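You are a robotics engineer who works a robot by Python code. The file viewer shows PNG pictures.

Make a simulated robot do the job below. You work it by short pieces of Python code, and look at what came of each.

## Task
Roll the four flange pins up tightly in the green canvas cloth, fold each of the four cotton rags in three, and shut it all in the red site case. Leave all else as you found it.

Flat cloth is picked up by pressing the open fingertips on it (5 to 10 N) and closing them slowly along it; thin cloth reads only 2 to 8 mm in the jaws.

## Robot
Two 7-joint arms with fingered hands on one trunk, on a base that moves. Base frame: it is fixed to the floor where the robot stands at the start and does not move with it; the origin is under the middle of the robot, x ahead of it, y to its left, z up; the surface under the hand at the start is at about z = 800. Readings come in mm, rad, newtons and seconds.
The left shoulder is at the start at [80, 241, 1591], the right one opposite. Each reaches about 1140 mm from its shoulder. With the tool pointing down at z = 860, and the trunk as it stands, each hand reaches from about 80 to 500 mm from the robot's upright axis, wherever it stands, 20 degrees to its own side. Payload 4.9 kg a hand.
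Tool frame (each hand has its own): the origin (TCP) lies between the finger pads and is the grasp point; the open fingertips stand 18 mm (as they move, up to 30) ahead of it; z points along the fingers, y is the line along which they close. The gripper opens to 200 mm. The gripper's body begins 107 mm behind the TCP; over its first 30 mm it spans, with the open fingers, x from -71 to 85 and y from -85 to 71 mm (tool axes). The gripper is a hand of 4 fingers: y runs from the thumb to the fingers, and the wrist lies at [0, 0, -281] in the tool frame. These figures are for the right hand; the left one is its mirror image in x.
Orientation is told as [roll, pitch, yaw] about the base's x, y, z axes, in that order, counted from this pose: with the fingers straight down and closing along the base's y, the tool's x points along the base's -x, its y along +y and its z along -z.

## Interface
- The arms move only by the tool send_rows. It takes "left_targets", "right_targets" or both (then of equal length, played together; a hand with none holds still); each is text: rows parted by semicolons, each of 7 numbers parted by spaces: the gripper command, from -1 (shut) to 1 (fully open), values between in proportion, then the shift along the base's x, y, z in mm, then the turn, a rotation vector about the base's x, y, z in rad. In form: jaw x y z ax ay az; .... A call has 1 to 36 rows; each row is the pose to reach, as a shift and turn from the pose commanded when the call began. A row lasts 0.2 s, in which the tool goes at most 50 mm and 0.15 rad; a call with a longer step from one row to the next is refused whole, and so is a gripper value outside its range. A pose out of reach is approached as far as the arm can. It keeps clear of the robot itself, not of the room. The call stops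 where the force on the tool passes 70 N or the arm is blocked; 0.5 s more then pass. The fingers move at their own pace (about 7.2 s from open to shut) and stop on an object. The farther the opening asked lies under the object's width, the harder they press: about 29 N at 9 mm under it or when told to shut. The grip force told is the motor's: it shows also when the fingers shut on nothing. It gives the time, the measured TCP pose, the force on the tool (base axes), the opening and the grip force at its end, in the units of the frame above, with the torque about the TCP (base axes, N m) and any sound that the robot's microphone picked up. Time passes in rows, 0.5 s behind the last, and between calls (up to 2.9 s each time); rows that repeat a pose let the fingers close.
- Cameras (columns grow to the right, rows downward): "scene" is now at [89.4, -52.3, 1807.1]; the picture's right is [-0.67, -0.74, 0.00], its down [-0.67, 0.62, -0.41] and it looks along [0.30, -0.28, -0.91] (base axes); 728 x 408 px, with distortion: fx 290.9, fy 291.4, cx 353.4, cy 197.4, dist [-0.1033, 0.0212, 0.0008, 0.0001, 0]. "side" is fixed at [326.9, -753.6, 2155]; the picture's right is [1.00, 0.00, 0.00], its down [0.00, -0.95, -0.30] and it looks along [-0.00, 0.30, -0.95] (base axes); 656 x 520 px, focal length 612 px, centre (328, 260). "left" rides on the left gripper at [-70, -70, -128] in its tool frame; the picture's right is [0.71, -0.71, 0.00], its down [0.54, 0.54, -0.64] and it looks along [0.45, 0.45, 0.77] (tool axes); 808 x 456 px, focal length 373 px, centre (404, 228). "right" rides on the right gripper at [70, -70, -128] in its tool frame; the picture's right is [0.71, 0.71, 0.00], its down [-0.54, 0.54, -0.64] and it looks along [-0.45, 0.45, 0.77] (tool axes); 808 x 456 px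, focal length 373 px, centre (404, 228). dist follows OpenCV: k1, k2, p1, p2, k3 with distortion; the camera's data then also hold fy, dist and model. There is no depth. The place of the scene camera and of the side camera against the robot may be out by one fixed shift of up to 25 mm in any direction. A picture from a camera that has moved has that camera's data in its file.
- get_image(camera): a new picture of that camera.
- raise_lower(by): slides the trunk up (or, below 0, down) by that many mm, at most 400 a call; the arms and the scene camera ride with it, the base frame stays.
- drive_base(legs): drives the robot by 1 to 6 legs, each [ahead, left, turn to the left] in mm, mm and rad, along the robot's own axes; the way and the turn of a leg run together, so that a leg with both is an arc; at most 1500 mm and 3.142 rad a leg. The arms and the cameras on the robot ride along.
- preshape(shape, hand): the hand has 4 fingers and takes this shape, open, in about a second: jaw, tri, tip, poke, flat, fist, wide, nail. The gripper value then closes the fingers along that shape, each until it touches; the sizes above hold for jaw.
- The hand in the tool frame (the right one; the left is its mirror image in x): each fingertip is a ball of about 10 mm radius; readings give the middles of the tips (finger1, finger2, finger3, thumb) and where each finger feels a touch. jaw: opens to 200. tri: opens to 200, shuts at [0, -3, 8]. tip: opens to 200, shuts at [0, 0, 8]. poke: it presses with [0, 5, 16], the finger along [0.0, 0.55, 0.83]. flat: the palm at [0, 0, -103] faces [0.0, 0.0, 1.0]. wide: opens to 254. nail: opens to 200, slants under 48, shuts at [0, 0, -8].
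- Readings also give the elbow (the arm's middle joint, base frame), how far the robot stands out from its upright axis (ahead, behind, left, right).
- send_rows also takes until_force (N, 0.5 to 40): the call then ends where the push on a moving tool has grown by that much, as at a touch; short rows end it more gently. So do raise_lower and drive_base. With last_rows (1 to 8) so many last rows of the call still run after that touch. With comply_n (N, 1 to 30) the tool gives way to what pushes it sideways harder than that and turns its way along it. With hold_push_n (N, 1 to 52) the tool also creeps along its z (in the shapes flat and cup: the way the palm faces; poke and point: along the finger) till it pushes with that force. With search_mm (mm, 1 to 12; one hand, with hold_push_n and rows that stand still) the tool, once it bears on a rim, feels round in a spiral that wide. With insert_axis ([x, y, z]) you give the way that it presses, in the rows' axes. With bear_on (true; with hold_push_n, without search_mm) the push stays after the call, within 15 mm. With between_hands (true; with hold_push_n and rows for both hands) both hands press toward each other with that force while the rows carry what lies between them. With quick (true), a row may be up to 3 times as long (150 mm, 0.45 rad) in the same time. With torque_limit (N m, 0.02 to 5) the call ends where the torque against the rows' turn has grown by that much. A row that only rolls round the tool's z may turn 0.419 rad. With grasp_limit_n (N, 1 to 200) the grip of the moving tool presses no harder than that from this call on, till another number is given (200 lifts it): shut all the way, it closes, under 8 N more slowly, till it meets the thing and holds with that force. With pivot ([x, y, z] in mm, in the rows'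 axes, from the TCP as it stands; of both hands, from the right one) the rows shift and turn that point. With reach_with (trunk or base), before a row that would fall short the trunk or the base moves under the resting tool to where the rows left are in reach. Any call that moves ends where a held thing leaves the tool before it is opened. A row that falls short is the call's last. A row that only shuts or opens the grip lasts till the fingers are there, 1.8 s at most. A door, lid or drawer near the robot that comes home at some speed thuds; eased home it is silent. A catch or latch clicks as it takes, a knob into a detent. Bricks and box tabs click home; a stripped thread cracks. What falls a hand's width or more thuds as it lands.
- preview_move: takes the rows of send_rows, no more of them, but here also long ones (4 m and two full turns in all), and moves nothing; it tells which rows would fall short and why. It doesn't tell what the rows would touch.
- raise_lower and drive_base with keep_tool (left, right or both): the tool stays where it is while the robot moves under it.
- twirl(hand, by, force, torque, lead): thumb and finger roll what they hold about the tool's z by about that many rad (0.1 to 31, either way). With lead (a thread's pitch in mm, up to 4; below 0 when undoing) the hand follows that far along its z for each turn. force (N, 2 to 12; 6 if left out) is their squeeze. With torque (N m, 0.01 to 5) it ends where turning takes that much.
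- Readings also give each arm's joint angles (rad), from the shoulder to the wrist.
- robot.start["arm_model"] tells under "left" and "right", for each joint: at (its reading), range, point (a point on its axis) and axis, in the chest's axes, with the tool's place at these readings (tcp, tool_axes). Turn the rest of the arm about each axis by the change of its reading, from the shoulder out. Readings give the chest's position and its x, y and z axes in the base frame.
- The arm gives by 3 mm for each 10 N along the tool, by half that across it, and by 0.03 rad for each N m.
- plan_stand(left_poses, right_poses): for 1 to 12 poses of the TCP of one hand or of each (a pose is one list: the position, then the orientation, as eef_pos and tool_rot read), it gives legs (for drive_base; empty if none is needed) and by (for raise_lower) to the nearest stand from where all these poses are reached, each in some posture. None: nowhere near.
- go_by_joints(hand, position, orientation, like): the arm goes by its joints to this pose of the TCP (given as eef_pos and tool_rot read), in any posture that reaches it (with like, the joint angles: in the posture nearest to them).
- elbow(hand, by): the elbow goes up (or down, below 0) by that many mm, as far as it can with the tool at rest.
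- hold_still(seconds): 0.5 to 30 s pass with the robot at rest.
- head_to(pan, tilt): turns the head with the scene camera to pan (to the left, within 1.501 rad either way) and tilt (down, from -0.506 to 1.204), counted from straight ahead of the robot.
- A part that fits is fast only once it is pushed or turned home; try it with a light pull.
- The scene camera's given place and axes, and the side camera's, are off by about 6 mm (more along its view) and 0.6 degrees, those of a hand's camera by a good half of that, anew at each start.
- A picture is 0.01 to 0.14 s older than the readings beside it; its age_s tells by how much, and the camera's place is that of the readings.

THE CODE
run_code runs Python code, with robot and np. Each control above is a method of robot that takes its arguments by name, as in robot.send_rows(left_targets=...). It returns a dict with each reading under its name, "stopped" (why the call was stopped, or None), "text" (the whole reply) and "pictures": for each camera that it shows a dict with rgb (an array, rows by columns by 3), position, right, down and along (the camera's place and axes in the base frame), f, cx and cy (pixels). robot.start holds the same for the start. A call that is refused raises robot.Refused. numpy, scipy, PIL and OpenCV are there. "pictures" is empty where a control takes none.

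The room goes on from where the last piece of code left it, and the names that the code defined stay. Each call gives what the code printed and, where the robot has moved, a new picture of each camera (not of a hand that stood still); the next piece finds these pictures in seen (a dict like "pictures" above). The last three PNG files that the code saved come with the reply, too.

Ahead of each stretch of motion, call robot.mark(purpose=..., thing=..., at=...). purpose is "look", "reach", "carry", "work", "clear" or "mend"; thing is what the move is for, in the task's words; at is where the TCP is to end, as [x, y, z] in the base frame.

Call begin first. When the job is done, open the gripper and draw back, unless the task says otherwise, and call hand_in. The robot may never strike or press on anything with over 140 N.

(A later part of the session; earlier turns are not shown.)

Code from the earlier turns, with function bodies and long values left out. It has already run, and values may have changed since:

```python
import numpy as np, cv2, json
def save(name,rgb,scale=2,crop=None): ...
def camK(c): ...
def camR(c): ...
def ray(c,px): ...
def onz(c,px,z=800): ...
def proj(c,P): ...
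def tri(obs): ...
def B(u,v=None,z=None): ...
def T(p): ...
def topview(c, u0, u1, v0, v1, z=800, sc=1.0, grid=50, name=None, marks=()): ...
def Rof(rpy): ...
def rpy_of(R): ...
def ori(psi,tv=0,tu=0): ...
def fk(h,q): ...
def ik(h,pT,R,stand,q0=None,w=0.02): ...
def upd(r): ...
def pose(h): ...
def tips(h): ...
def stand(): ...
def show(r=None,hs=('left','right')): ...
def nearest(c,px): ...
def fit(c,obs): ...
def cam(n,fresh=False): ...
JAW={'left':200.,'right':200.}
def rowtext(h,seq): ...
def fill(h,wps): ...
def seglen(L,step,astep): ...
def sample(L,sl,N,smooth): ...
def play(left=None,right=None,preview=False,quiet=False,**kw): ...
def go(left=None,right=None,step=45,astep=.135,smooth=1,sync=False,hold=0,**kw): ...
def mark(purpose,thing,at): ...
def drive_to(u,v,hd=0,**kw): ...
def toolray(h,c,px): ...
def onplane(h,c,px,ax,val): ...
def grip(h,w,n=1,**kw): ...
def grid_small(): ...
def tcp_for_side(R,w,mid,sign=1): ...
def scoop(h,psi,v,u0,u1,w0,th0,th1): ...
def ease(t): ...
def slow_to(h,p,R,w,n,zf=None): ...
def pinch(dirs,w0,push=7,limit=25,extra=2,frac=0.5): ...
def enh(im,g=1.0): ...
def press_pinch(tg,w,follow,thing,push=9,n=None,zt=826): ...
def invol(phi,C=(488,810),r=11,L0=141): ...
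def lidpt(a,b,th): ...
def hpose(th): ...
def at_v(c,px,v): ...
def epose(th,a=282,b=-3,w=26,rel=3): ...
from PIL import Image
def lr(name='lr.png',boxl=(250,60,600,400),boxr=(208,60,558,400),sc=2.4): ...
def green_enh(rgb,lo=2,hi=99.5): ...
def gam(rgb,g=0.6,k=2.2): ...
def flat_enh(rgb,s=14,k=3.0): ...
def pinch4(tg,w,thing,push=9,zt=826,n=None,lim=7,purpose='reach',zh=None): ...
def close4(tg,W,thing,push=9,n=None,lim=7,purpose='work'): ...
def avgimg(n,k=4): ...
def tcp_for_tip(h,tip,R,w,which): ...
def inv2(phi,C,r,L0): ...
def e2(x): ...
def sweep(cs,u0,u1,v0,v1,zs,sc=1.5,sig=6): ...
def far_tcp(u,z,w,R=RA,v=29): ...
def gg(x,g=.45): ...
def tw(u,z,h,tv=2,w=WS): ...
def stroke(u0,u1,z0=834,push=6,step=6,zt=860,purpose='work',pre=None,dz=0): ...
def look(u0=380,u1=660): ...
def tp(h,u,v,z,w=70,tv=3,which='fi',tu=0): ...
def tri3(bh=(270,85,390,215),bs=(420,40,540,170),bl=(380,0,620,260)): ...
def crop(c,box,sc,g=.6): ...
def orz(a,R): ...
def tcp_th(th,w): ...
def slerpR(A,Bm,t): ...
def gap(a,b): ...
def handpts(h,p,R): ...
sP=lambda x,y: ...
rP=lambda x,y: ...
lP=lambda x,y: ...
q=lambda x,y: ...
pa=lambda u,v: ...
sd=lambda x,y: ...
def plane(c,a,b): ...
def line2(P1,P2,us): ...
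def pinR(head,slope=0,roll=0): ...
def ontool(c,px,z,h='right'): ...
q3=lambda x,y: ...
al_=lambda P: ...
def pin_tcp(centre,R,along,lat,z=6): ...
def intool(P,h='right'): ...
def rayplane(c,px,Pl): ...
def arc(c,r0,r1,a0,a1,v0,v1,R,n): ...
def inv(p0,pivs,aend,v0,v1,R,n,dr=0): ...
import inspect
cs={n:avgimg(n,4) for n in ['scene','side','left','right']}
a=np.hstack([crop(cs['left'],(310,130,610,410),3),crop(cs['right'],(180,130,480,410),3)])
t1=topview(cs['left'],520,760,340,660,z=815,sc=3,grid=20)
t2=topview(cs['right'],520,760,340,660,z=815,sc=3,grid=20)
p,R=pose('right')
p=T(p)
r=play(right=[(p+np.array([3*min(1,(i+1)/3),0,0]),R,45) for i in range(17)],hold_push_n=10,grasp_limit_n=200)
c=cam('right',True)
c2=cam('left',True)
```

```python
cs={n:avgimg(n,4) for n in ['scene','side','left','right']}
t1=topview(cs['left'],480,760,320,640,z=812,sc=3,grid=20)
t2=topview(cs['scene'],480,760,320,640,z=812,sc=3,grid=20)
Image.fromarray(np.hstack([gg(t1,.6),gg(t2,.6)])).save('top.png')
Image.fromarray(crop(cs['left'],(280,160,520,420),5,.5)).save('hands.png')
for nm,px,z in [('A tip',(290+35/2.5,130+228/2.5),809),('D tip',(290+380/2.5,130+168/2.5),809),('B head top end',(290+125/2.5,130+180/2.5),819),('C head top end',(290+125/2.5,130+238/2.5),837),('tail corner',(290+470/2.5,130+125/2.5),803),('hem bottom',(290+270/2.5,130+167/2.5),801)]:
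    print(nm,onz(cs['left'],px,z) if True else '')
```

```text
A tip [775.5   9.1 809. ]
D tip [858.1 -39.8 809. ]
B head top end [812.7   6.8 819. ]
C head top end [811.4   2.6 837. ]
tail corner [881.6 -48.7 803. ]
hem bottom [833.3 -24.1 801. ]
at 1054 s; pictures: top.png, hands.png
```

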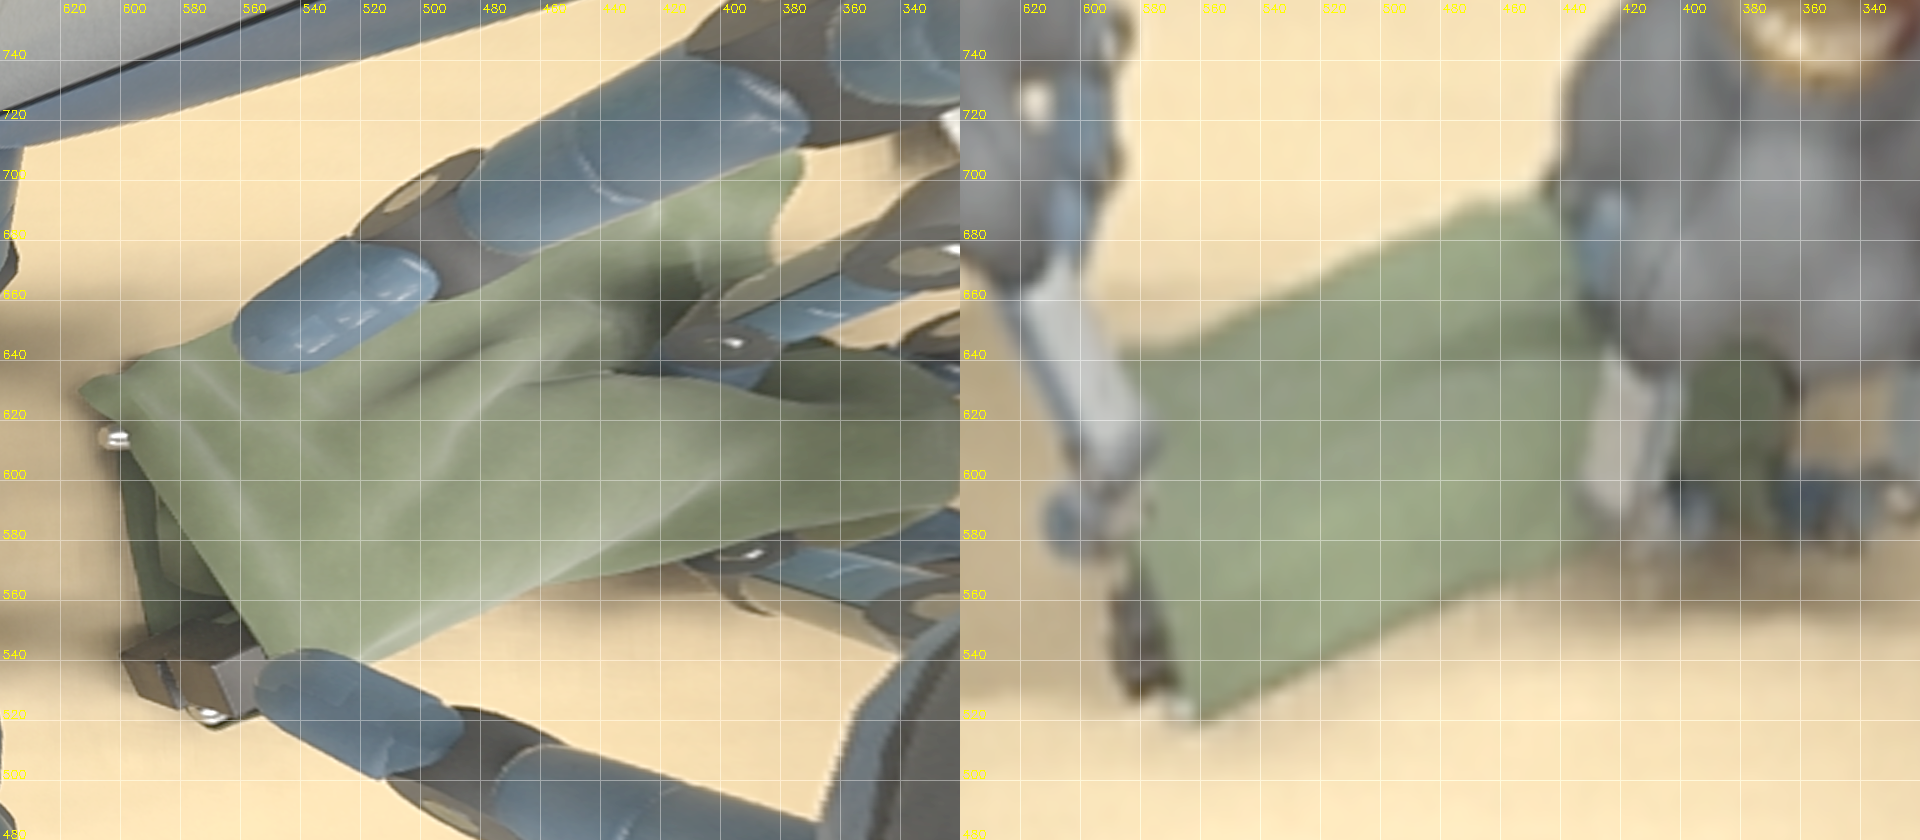

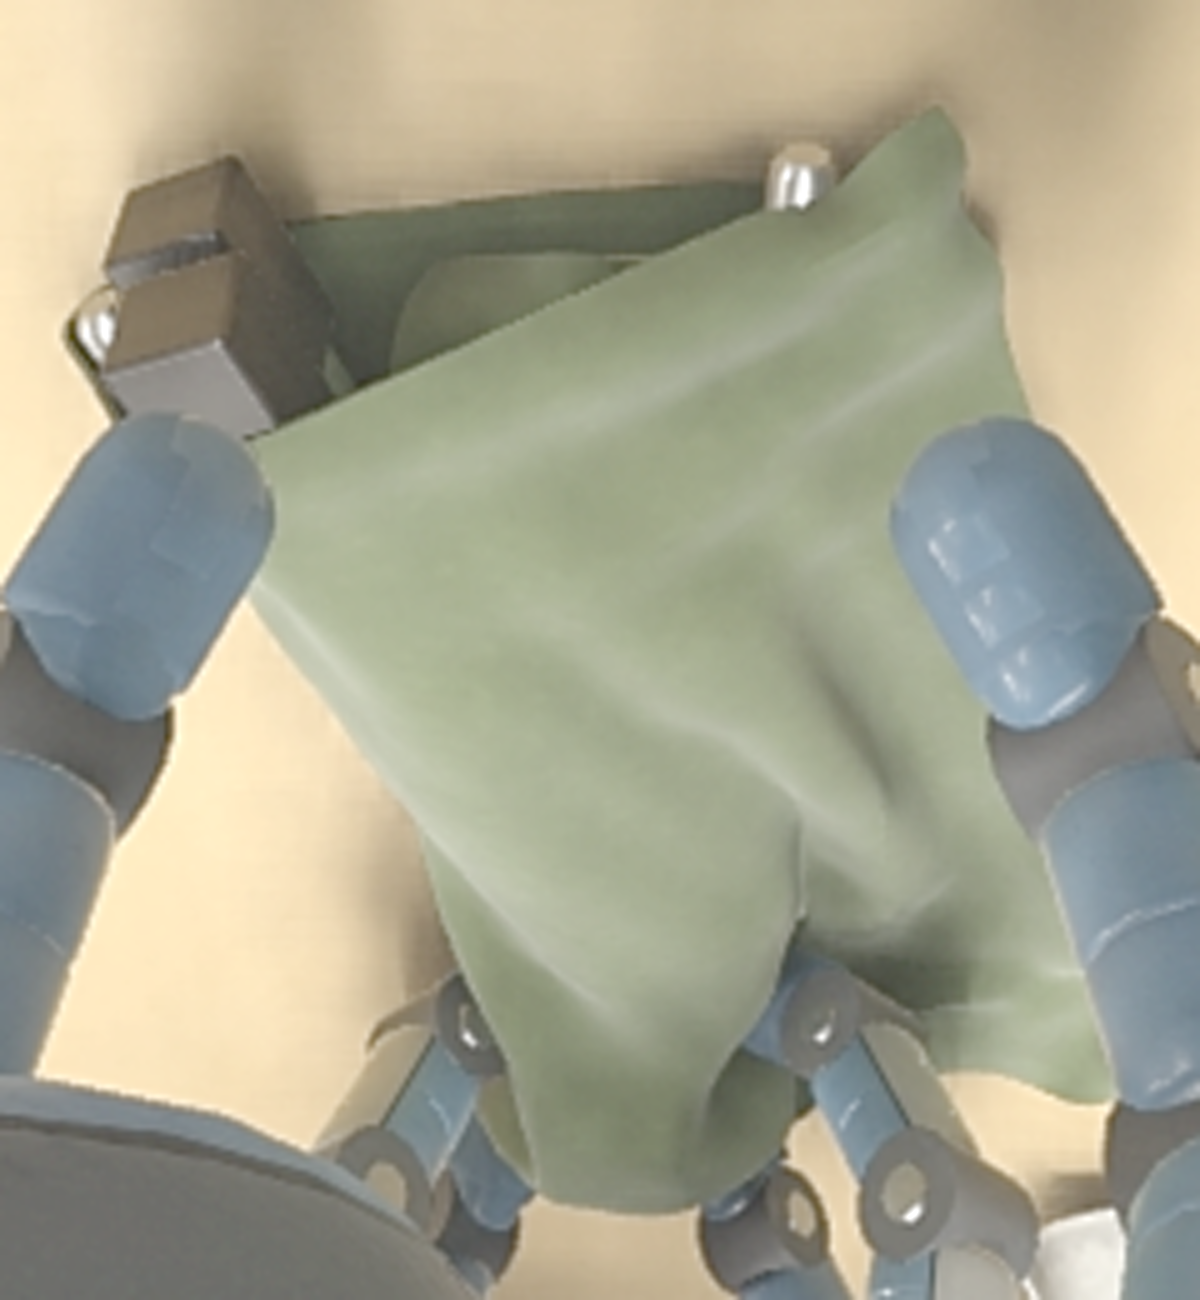

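```python
import os,glob,time
for f in sorted(glob.glob('*.png'),key=os.path.getmtime): print(os.path.abspath(f),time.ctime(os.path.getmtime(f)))
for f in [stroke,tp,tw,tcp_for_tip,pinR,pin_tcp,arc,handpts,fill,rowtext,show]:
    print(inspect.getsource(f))
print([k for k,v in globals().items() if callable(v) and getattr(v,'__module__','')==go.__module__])
```

```text
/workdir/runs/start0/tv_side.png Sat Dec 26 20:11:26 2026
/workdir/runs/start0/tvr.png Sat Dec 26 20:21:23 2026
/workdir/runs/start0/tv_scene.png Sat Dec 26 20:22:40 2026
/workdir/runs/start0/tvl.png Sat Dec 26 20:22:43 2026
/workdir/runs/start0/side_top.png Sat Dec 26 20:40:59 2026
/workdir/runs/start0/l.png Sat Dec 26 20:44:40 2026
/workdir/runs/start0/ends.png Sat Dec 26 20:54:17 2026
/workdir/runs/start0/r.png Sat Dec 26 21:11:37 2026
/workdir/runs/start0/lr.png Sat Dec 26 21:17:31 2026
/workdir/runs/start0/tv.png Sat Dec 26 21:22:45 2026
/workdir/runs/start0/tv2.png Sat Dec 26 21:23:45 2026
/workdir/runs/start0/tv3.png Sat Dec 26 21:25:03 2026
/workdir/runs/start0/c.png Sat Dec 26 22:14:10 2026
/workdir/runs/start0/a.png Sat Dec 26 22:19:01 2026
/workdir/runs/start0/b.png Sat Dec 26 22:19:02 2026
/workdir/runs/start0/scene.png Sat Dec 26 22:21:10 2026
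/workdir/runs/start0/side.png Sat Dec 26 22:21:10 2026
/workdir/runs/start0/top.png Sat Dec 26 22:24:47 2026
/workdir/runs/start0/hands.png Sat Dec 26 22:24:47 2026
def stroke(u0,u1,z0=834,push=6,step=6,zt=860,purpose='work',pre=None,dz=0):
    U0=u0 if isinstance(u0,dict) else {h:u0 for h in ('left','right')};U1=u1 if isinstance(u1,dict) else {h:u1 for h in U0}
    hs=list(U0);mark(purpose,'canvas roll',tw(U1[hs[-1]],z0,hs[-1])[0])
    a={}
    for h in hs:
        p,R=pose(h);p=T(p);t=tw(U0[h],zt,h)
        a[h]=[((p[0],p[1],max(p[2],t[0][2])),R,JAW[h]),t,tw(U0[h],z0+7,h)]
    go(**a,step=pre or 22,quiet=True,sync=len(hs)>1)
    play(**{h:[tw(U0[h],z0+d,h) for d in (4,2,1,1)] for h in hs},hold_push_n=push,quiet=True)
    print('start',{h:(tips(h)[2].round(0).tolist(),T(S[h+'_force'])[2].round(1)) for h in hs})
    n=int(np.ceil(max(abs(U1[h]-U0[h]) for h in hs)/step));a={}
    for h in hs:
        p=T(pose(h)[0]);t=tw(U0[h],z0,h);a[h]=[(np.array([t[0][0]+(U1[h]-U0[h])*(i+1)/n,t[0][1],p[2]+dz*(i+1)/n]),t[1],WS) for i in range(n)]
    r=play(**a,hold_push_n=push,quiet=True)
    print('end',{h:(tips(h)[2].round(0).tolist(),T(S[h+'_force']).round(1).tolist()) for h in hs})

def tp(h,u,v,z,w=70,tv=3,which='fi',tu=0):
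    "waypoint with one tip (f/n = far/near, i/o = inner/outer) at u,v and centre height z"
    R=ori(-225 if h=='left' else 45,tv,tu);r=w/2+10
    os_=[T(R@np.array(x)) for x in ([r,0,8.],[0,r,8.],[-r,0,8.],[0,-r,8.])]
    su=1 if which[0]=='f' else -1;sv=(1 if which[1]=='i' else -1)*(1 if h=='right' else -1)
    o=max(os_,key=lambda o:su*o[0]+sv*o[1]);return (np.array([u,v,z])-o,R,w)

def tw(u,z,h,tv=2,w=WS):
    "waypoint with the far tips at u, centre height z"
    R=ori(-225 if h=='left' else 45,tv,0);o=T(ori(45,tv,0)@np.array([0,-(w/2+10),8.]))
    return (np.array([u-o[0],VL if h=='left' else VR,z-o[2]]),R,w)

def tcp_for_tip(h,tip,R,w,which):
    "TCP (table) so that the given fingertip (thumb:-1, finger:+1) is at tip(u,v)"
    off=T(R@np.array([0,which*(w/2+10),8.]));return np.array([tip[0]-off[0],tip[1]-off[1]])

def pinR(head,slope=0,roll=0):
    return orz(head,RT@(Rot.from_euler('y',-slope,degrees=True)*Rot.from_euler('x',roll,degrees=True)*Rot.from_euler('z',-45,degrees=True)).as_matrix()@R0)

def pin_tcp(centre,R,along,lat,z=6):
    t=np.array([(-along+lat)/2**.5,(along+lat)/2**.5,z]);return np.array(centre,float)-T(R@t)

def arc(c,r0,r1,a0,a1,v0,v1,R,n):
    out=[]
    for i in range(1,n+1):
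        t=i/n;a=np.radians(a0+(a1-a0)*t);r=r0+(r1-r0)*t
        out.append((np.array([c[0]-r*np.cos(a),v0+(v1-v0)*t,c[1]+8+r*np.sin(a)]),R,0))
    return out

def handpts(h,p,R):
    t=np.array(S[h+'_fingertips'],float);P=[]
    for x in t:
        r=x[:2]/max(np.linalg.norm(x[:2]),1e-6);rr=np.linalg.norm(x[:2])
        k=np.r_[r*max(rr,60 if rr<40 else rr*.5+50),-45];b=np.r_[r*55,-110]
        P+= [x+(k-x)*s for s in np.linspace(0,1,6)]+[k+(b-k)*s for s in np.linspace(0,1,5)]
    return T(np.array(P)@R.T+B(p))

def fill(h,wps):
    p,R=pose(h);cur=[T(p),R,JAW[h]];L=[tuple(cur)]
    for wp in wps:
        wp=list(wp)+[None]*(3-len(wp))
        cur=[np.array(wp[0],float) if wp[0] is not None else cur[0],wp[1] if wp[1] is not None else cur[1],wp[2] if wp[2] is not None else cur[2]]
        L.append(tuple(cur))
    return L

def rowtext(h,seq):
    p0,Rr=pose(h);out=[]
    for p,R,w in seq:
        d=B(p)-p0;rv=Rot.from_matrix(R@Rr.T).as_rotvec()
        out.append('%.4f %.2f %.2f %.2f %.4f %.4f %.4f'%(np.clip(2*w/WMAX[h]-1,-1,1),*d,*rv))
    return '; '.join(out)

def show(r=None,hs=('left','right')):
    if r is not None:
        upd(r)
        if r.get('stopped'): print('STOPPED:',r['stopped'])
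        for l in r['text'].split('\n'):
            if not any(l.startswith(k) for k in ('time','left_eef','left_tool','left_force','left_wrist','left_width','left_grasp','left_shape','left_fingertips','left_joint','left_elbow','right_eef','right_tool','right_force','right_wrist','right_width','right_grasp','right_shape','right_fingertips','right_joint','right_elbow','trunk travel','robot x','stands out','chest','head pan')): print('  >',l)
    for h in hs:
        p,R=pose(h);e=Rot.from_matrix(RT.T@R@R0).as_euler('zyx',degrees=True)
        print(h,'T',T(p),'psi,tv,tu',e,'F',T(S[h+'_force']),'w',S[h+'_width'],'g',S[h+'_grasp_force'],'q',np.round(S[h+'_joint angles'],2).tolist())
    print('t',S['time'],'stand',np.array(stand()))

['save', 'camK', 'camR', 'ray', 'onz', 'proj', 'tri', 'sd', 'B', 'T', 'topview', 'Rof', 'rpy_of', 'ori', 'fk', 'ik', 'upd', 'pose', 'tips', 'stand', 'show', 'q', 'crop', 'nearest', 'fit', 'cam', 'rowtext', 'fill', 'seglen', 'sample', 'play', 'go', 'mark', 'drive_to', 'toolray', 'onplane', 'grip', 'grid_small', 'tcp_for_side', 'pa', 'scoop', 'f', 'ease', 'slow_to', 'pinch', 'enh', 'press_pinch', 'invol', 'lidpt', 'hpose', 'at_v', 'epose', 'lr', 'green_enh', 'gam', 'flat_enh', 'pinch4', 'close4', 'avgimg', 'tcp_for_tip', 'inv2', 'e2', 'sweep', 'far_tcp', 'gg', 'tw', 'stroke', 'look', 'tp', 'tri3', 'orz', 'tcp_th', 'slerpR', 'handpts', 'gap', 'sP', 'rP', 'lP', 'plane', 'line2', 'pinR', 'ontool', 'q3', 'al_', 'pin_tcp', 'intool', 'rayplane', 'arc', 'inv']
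at 1054 s; pictures: none, as the robot has not moved
```

View /workdir/runs/start0/ends.png

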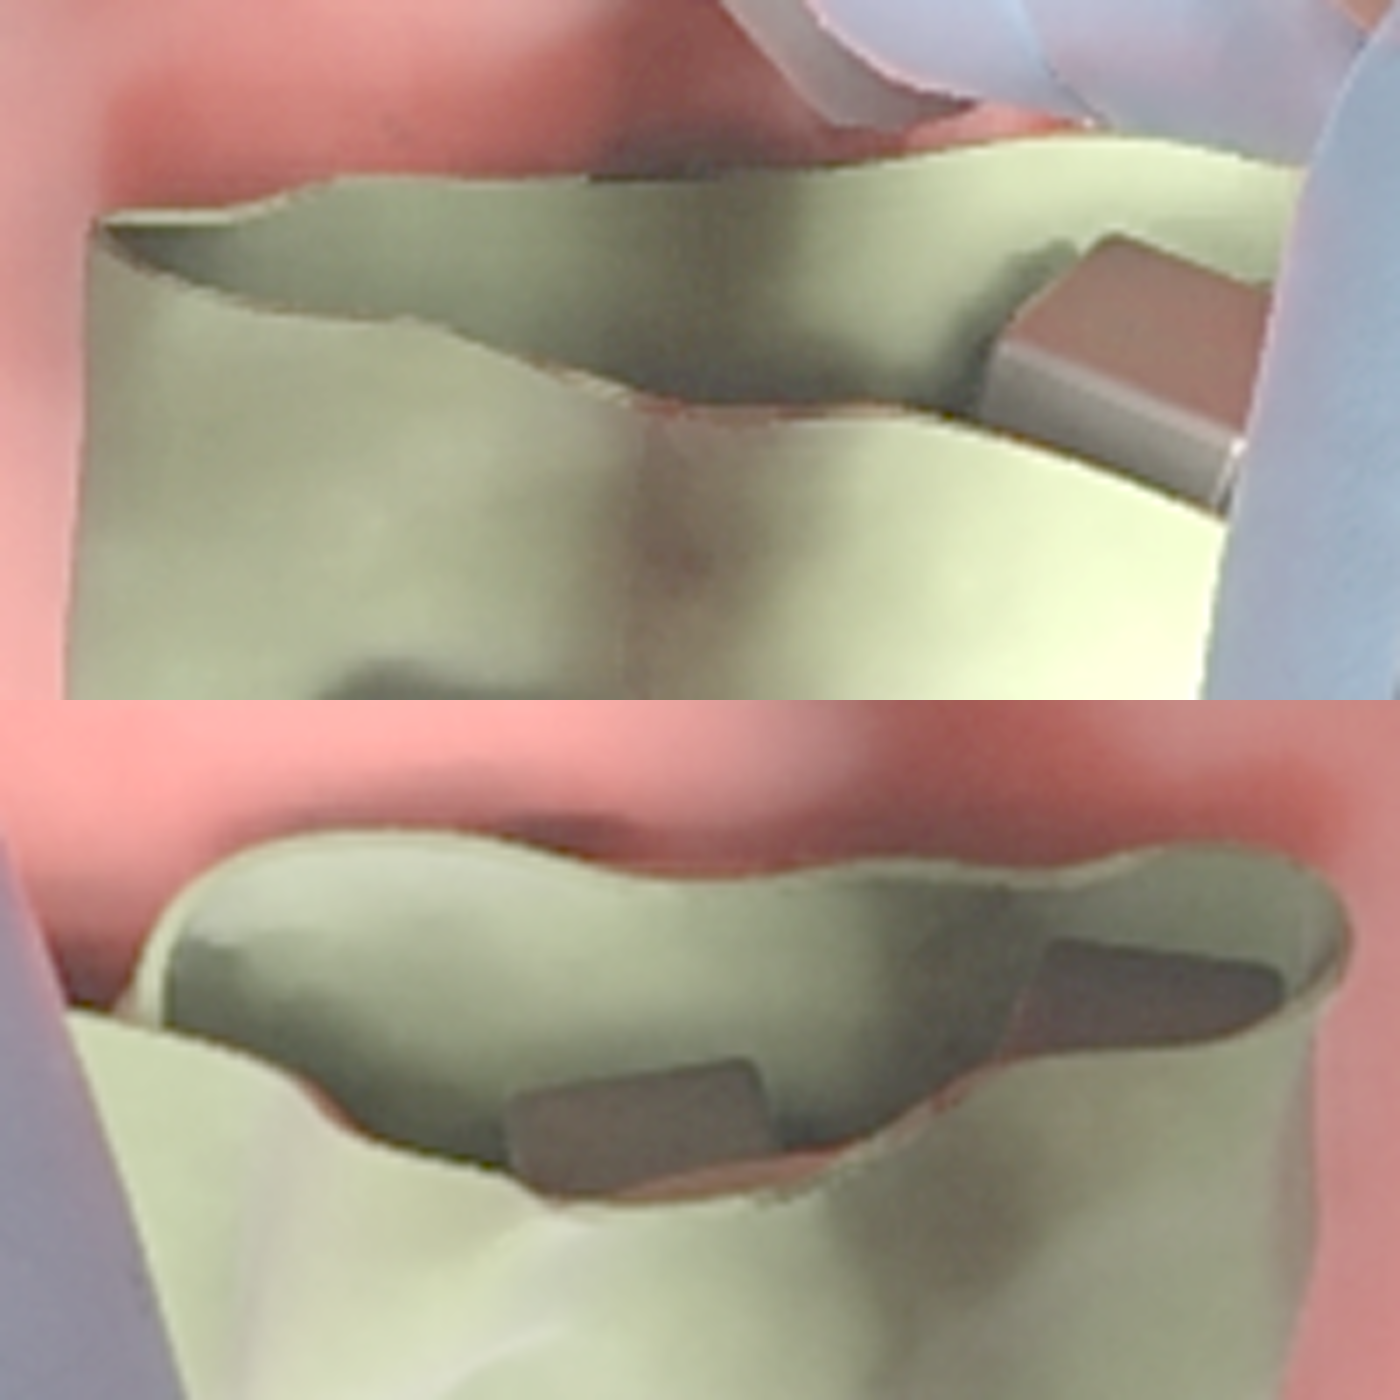

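View /workdir/runs/start0/l.png

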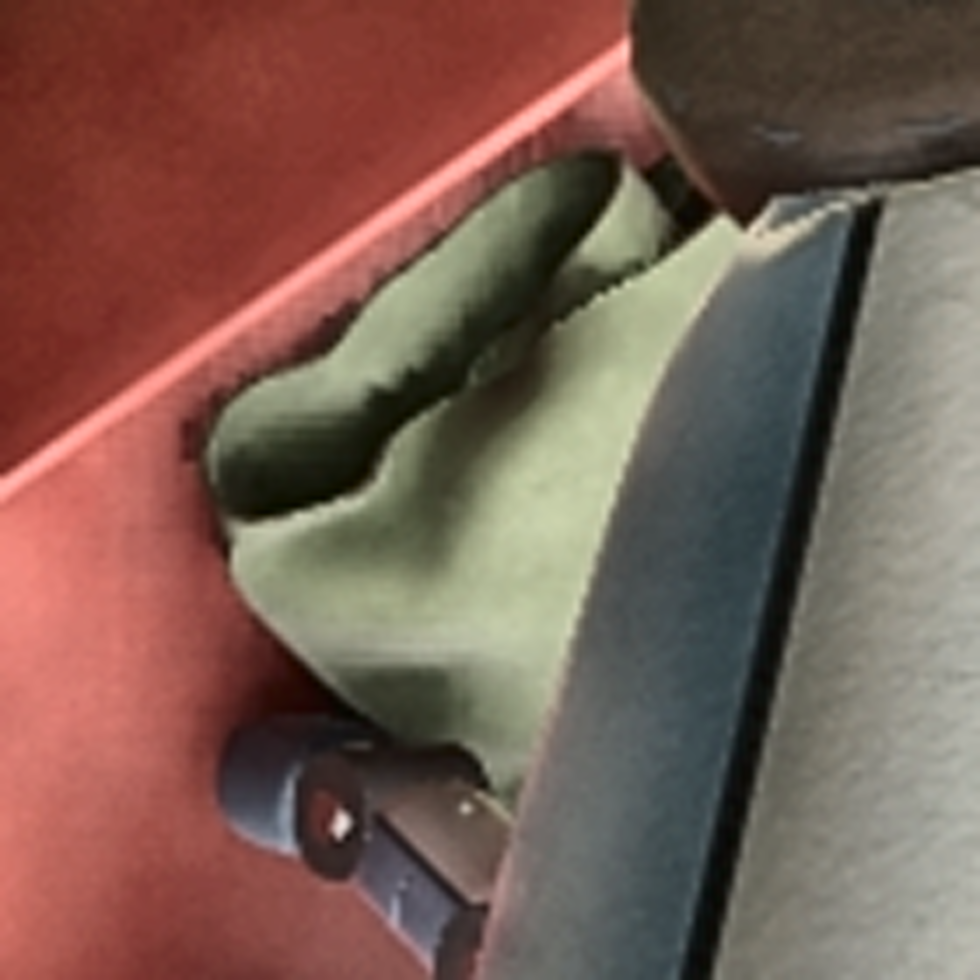

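View /workdir/runs/start0/r.png

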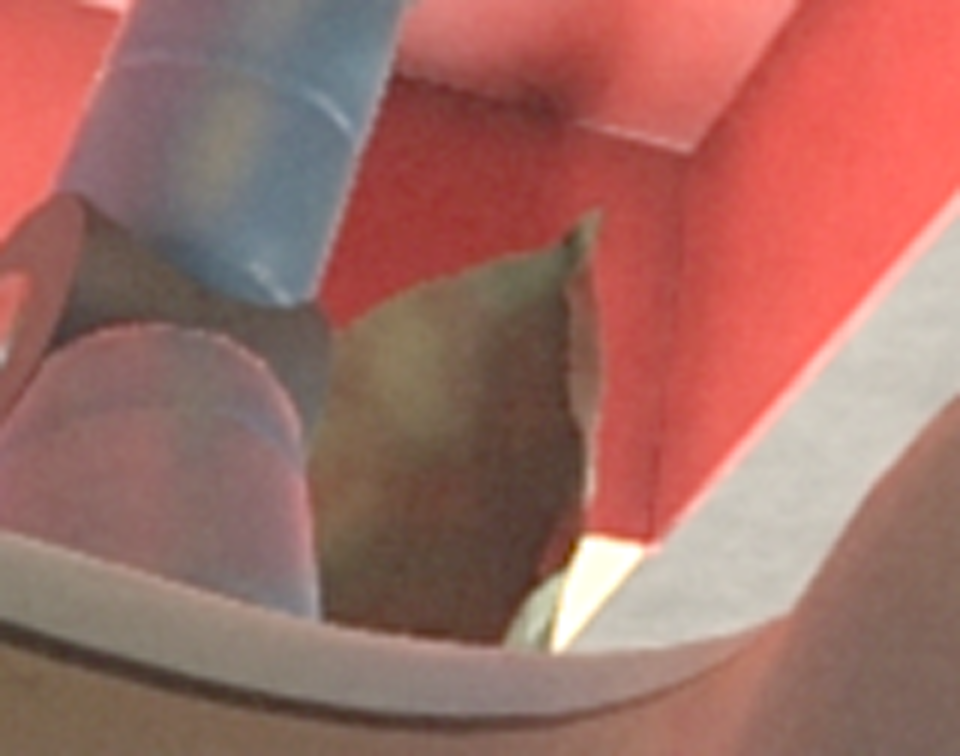

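View /workdir/runs/start0/side_top.png

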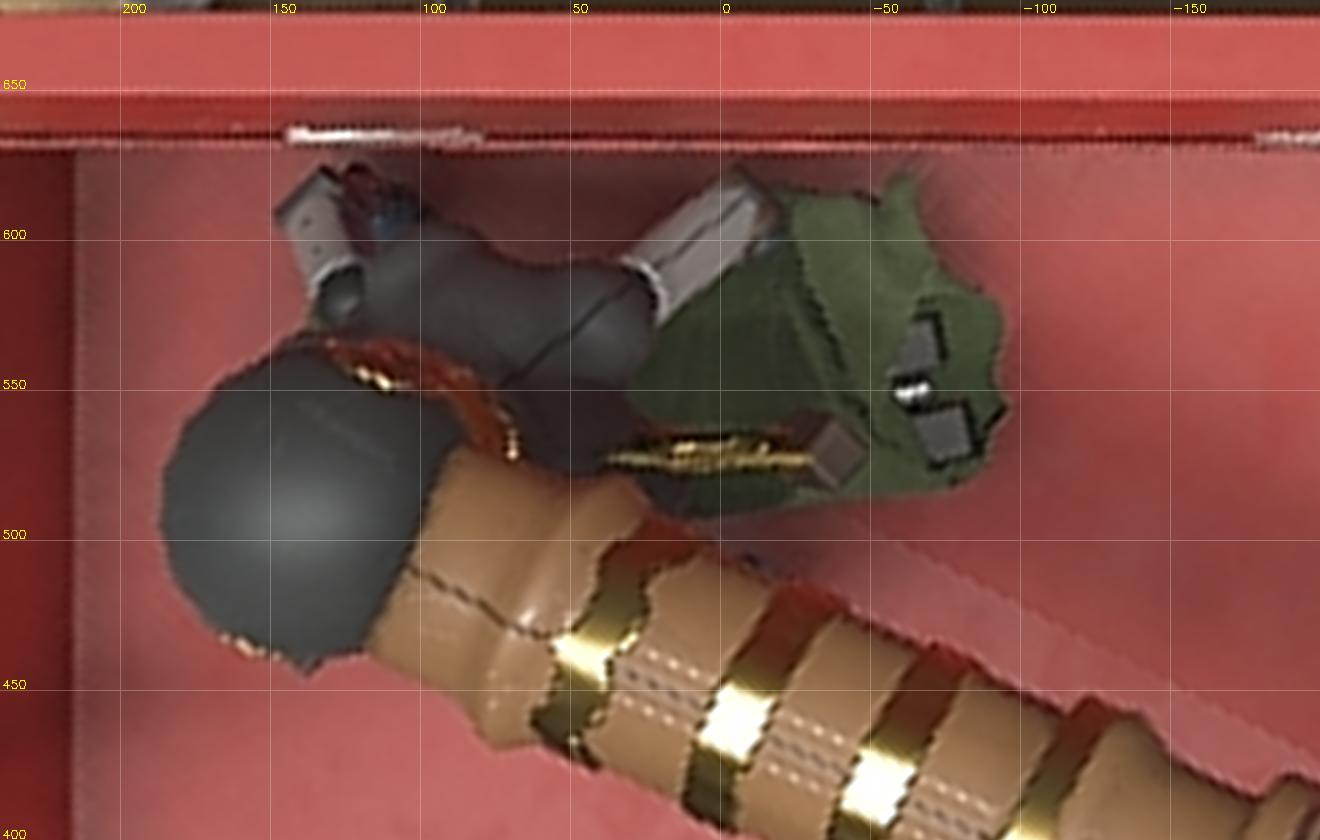

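```python
mark('mend','green canvas cloth',[690,380,910])
p,R=pose('right');p=T(p)
play(right=[(p+np.array([0,0,2.5]),R,75)]*5+[(p+np.array([0,0,d]),R,85) for d in (8,20)],quiet=True)
go(right=[((625,375,880),ori(45),100),((690,350,920),ori(30),110)],left=[((600,640,905),ori(-205),110),((635,640,920),ori(-175),110)],step=35)
cs={n:avgimg(n,3) for n in ['scene','side','left','right']}
t1=topview(cs['left'],480,760,320,640,z=803,sc=3,grid=20)
t2=topview(cs['right'],480,760,320,640,z=803,sc=3,grid=20)
Image.fromarray(np.hstack([gg(t1,.6),gg(t2,.6)])).save('top.png')
```

```text
> left joints allow a turn about the tool's z of: [2.618, -4.014]
  > right joints allow a turn about the tool's z of: [4.712, -1.745]
left T [636.  639.6 919.4] psi,tv,tu [-175.3   -0.1   -0.1] F [-2.5  0.3  0.3] w 108.4 g 0.1 q [0.71, 1.08, -1.62, 1.64, 1.07, -1.55, -0.54]
right T [690.4 349.8 920.3] psi,tv,tu [29.8  0.1  0.1] F [-0.7  0.7 -1.7] w 109.0 g 0.1 q [0.58, 1.25, -1.73, 1.45, 1.26, -1.38, -1.16]
t 1057.6 stand [ -44.4  486.5   -0.1 1442.1]
at 1058 s; pictures: scene, right, left, side, top.png
```

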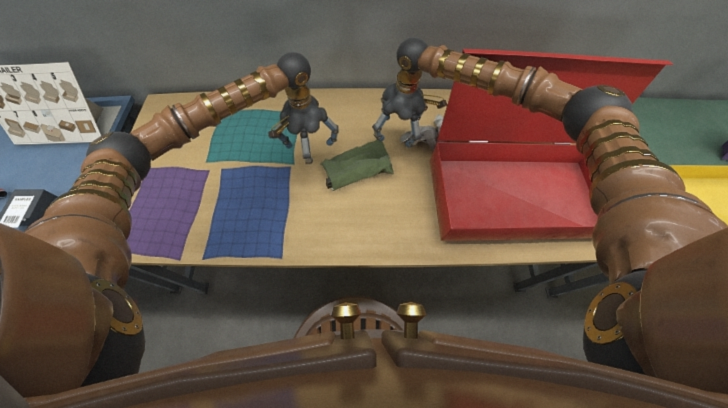

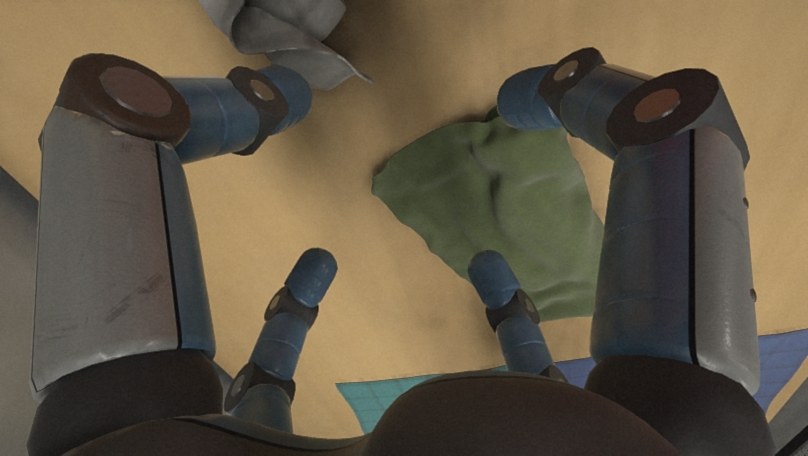

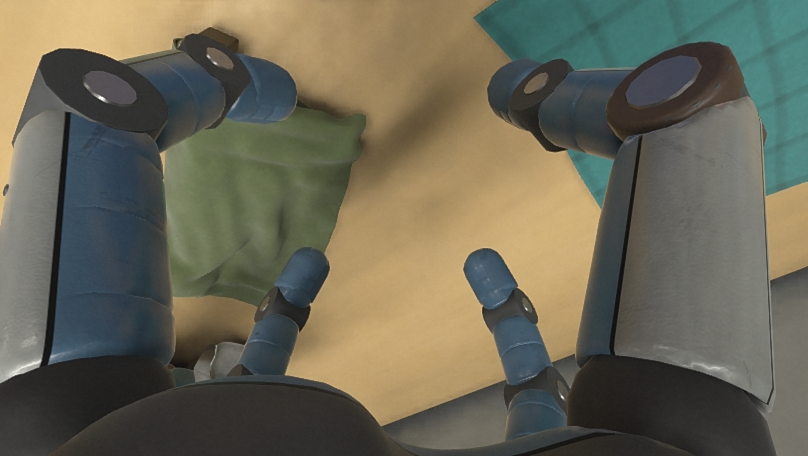

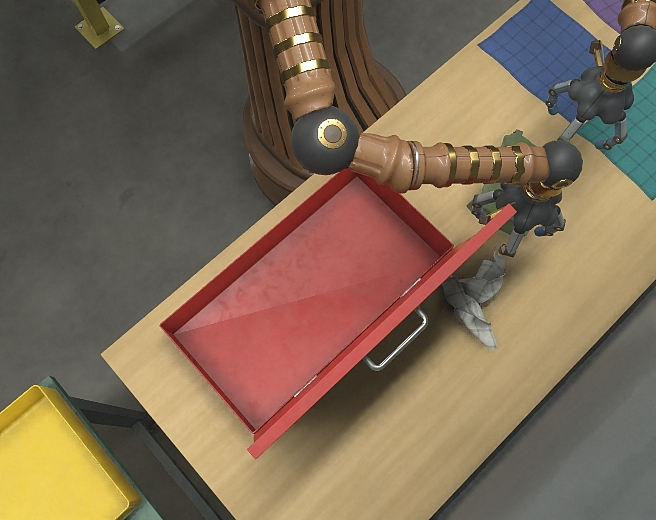

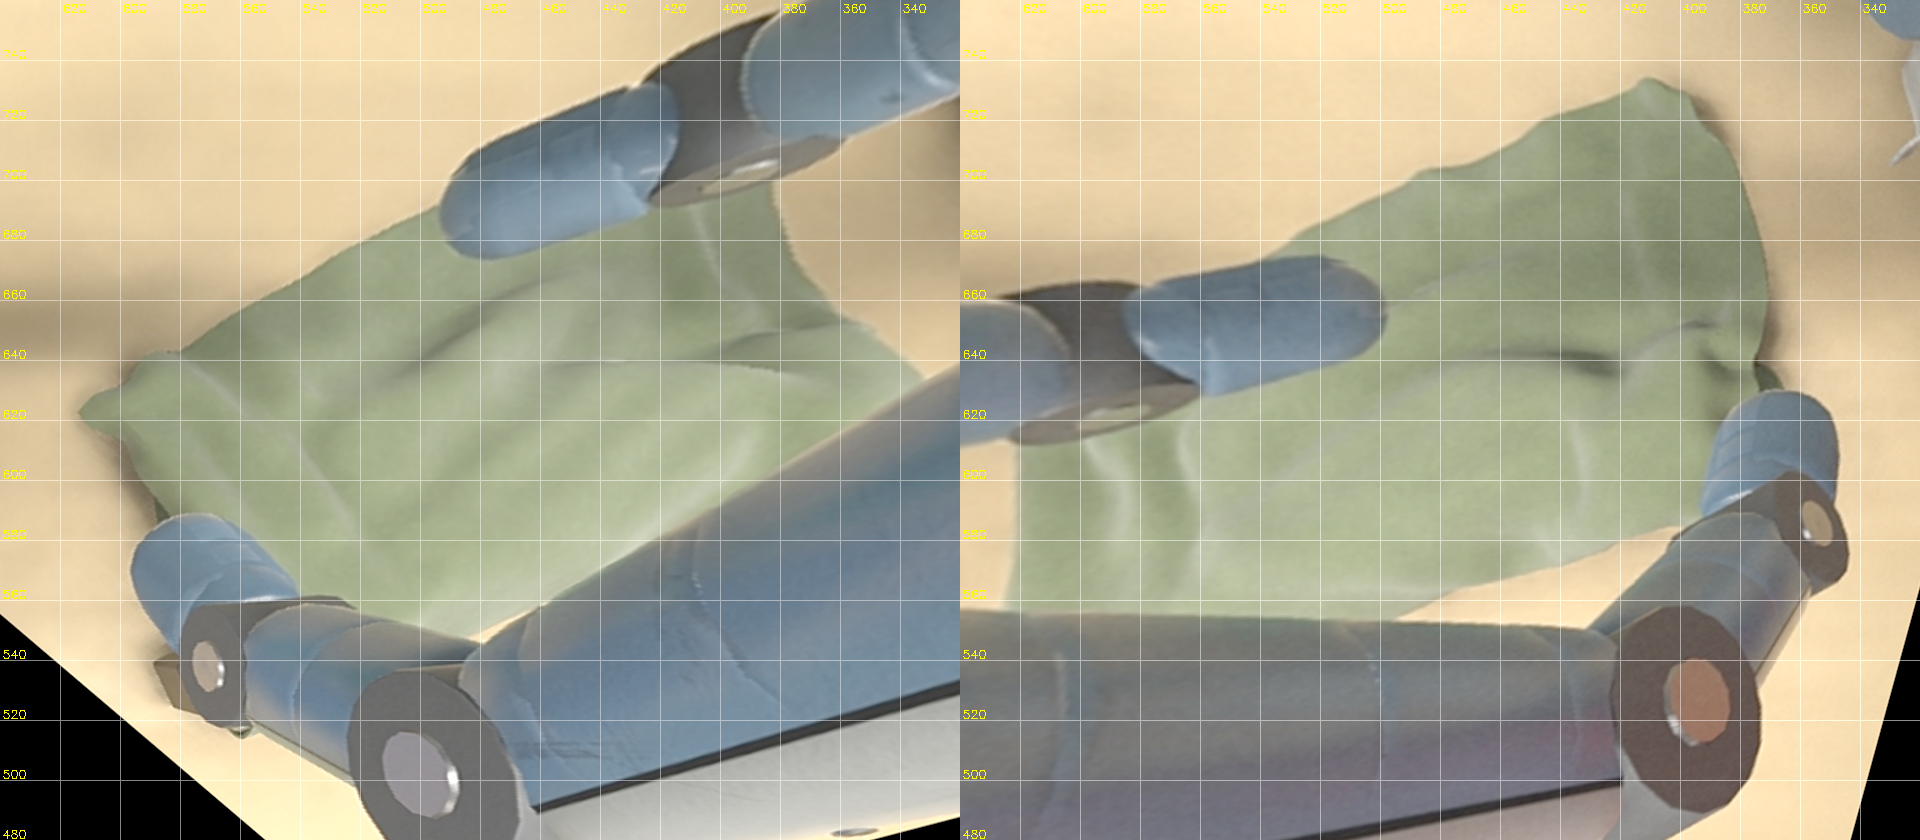

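```python
mark('reach','blue cotton rag',[310,835,900])
for h in ('left','right'):
    upd(robot.preshape(shape='tip',hand=h));JAW[h]=200
go(right=[((520,375,930),ori(25),38),((330,390,905),ori(25),38)],left=[((500,610,930),ori(-160),38),((330,582,905),ori(-155),38)],step=45)
drive_to(-44,835,0)
cs={n:avgimg(n,3) for n in ['scene','left','right']}
ims=[gg(topview(cs[n],250,400,680,1000,z=801,sc=2,grid=20),.7) for n in cs]
Image.fromarray(np.vstack(ims)).resize((1280,1800)).save('top.png')
```

```text
> left joints allow a turn about the tool's z of: [4.014, -2.967]
  > right joints allow a turn about the tool's z of: [3.84, -3.316]
left T [330.1 581.9 905.9] psi,tv,tu [-155.3   -0.1    0.2] F [-1.8  0.7 -0.4] w 39.9 g 3.5 q [1.01, 0.85, -2.05, 2.34, 0.74, -1.78, 0.28]
right T [329.7 389.9 905.1] psi,tv,tu [25.2  0.   0.1] F [ 1.2  0.2 -1.3] w 38.2 g 0.0 q [0.85, 1.11, -2.12, 2.34, 0.87, -1.54, -0.37]
t 1062.9 stand [ -44.5  486.4   -0.1 1441.9]
left T [330.3 928.7 905.8] psi,tv,tu [-155.6   -0.1    0.2] F [-1.5  0.4  0.3] w 37.2 g 0.0 q [1.01, 0.85, -2.06, 2.34, 0.74, -1.78, 0.28]
right T [329.2 736.8 904.9] psi,tv,tu [24.9  0.   0.1] F [-0.2  0.3 -1.2] w 38.0 g 0.0 q [0.85, 1.11, -2.12, 2.34, 0.87, -1.54, -0.37]
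t 1065.4 stand [ -41.6  839.1   -0.2 1441.9]
at 1065 s; pictures: scene, right, left, side, top.png
```

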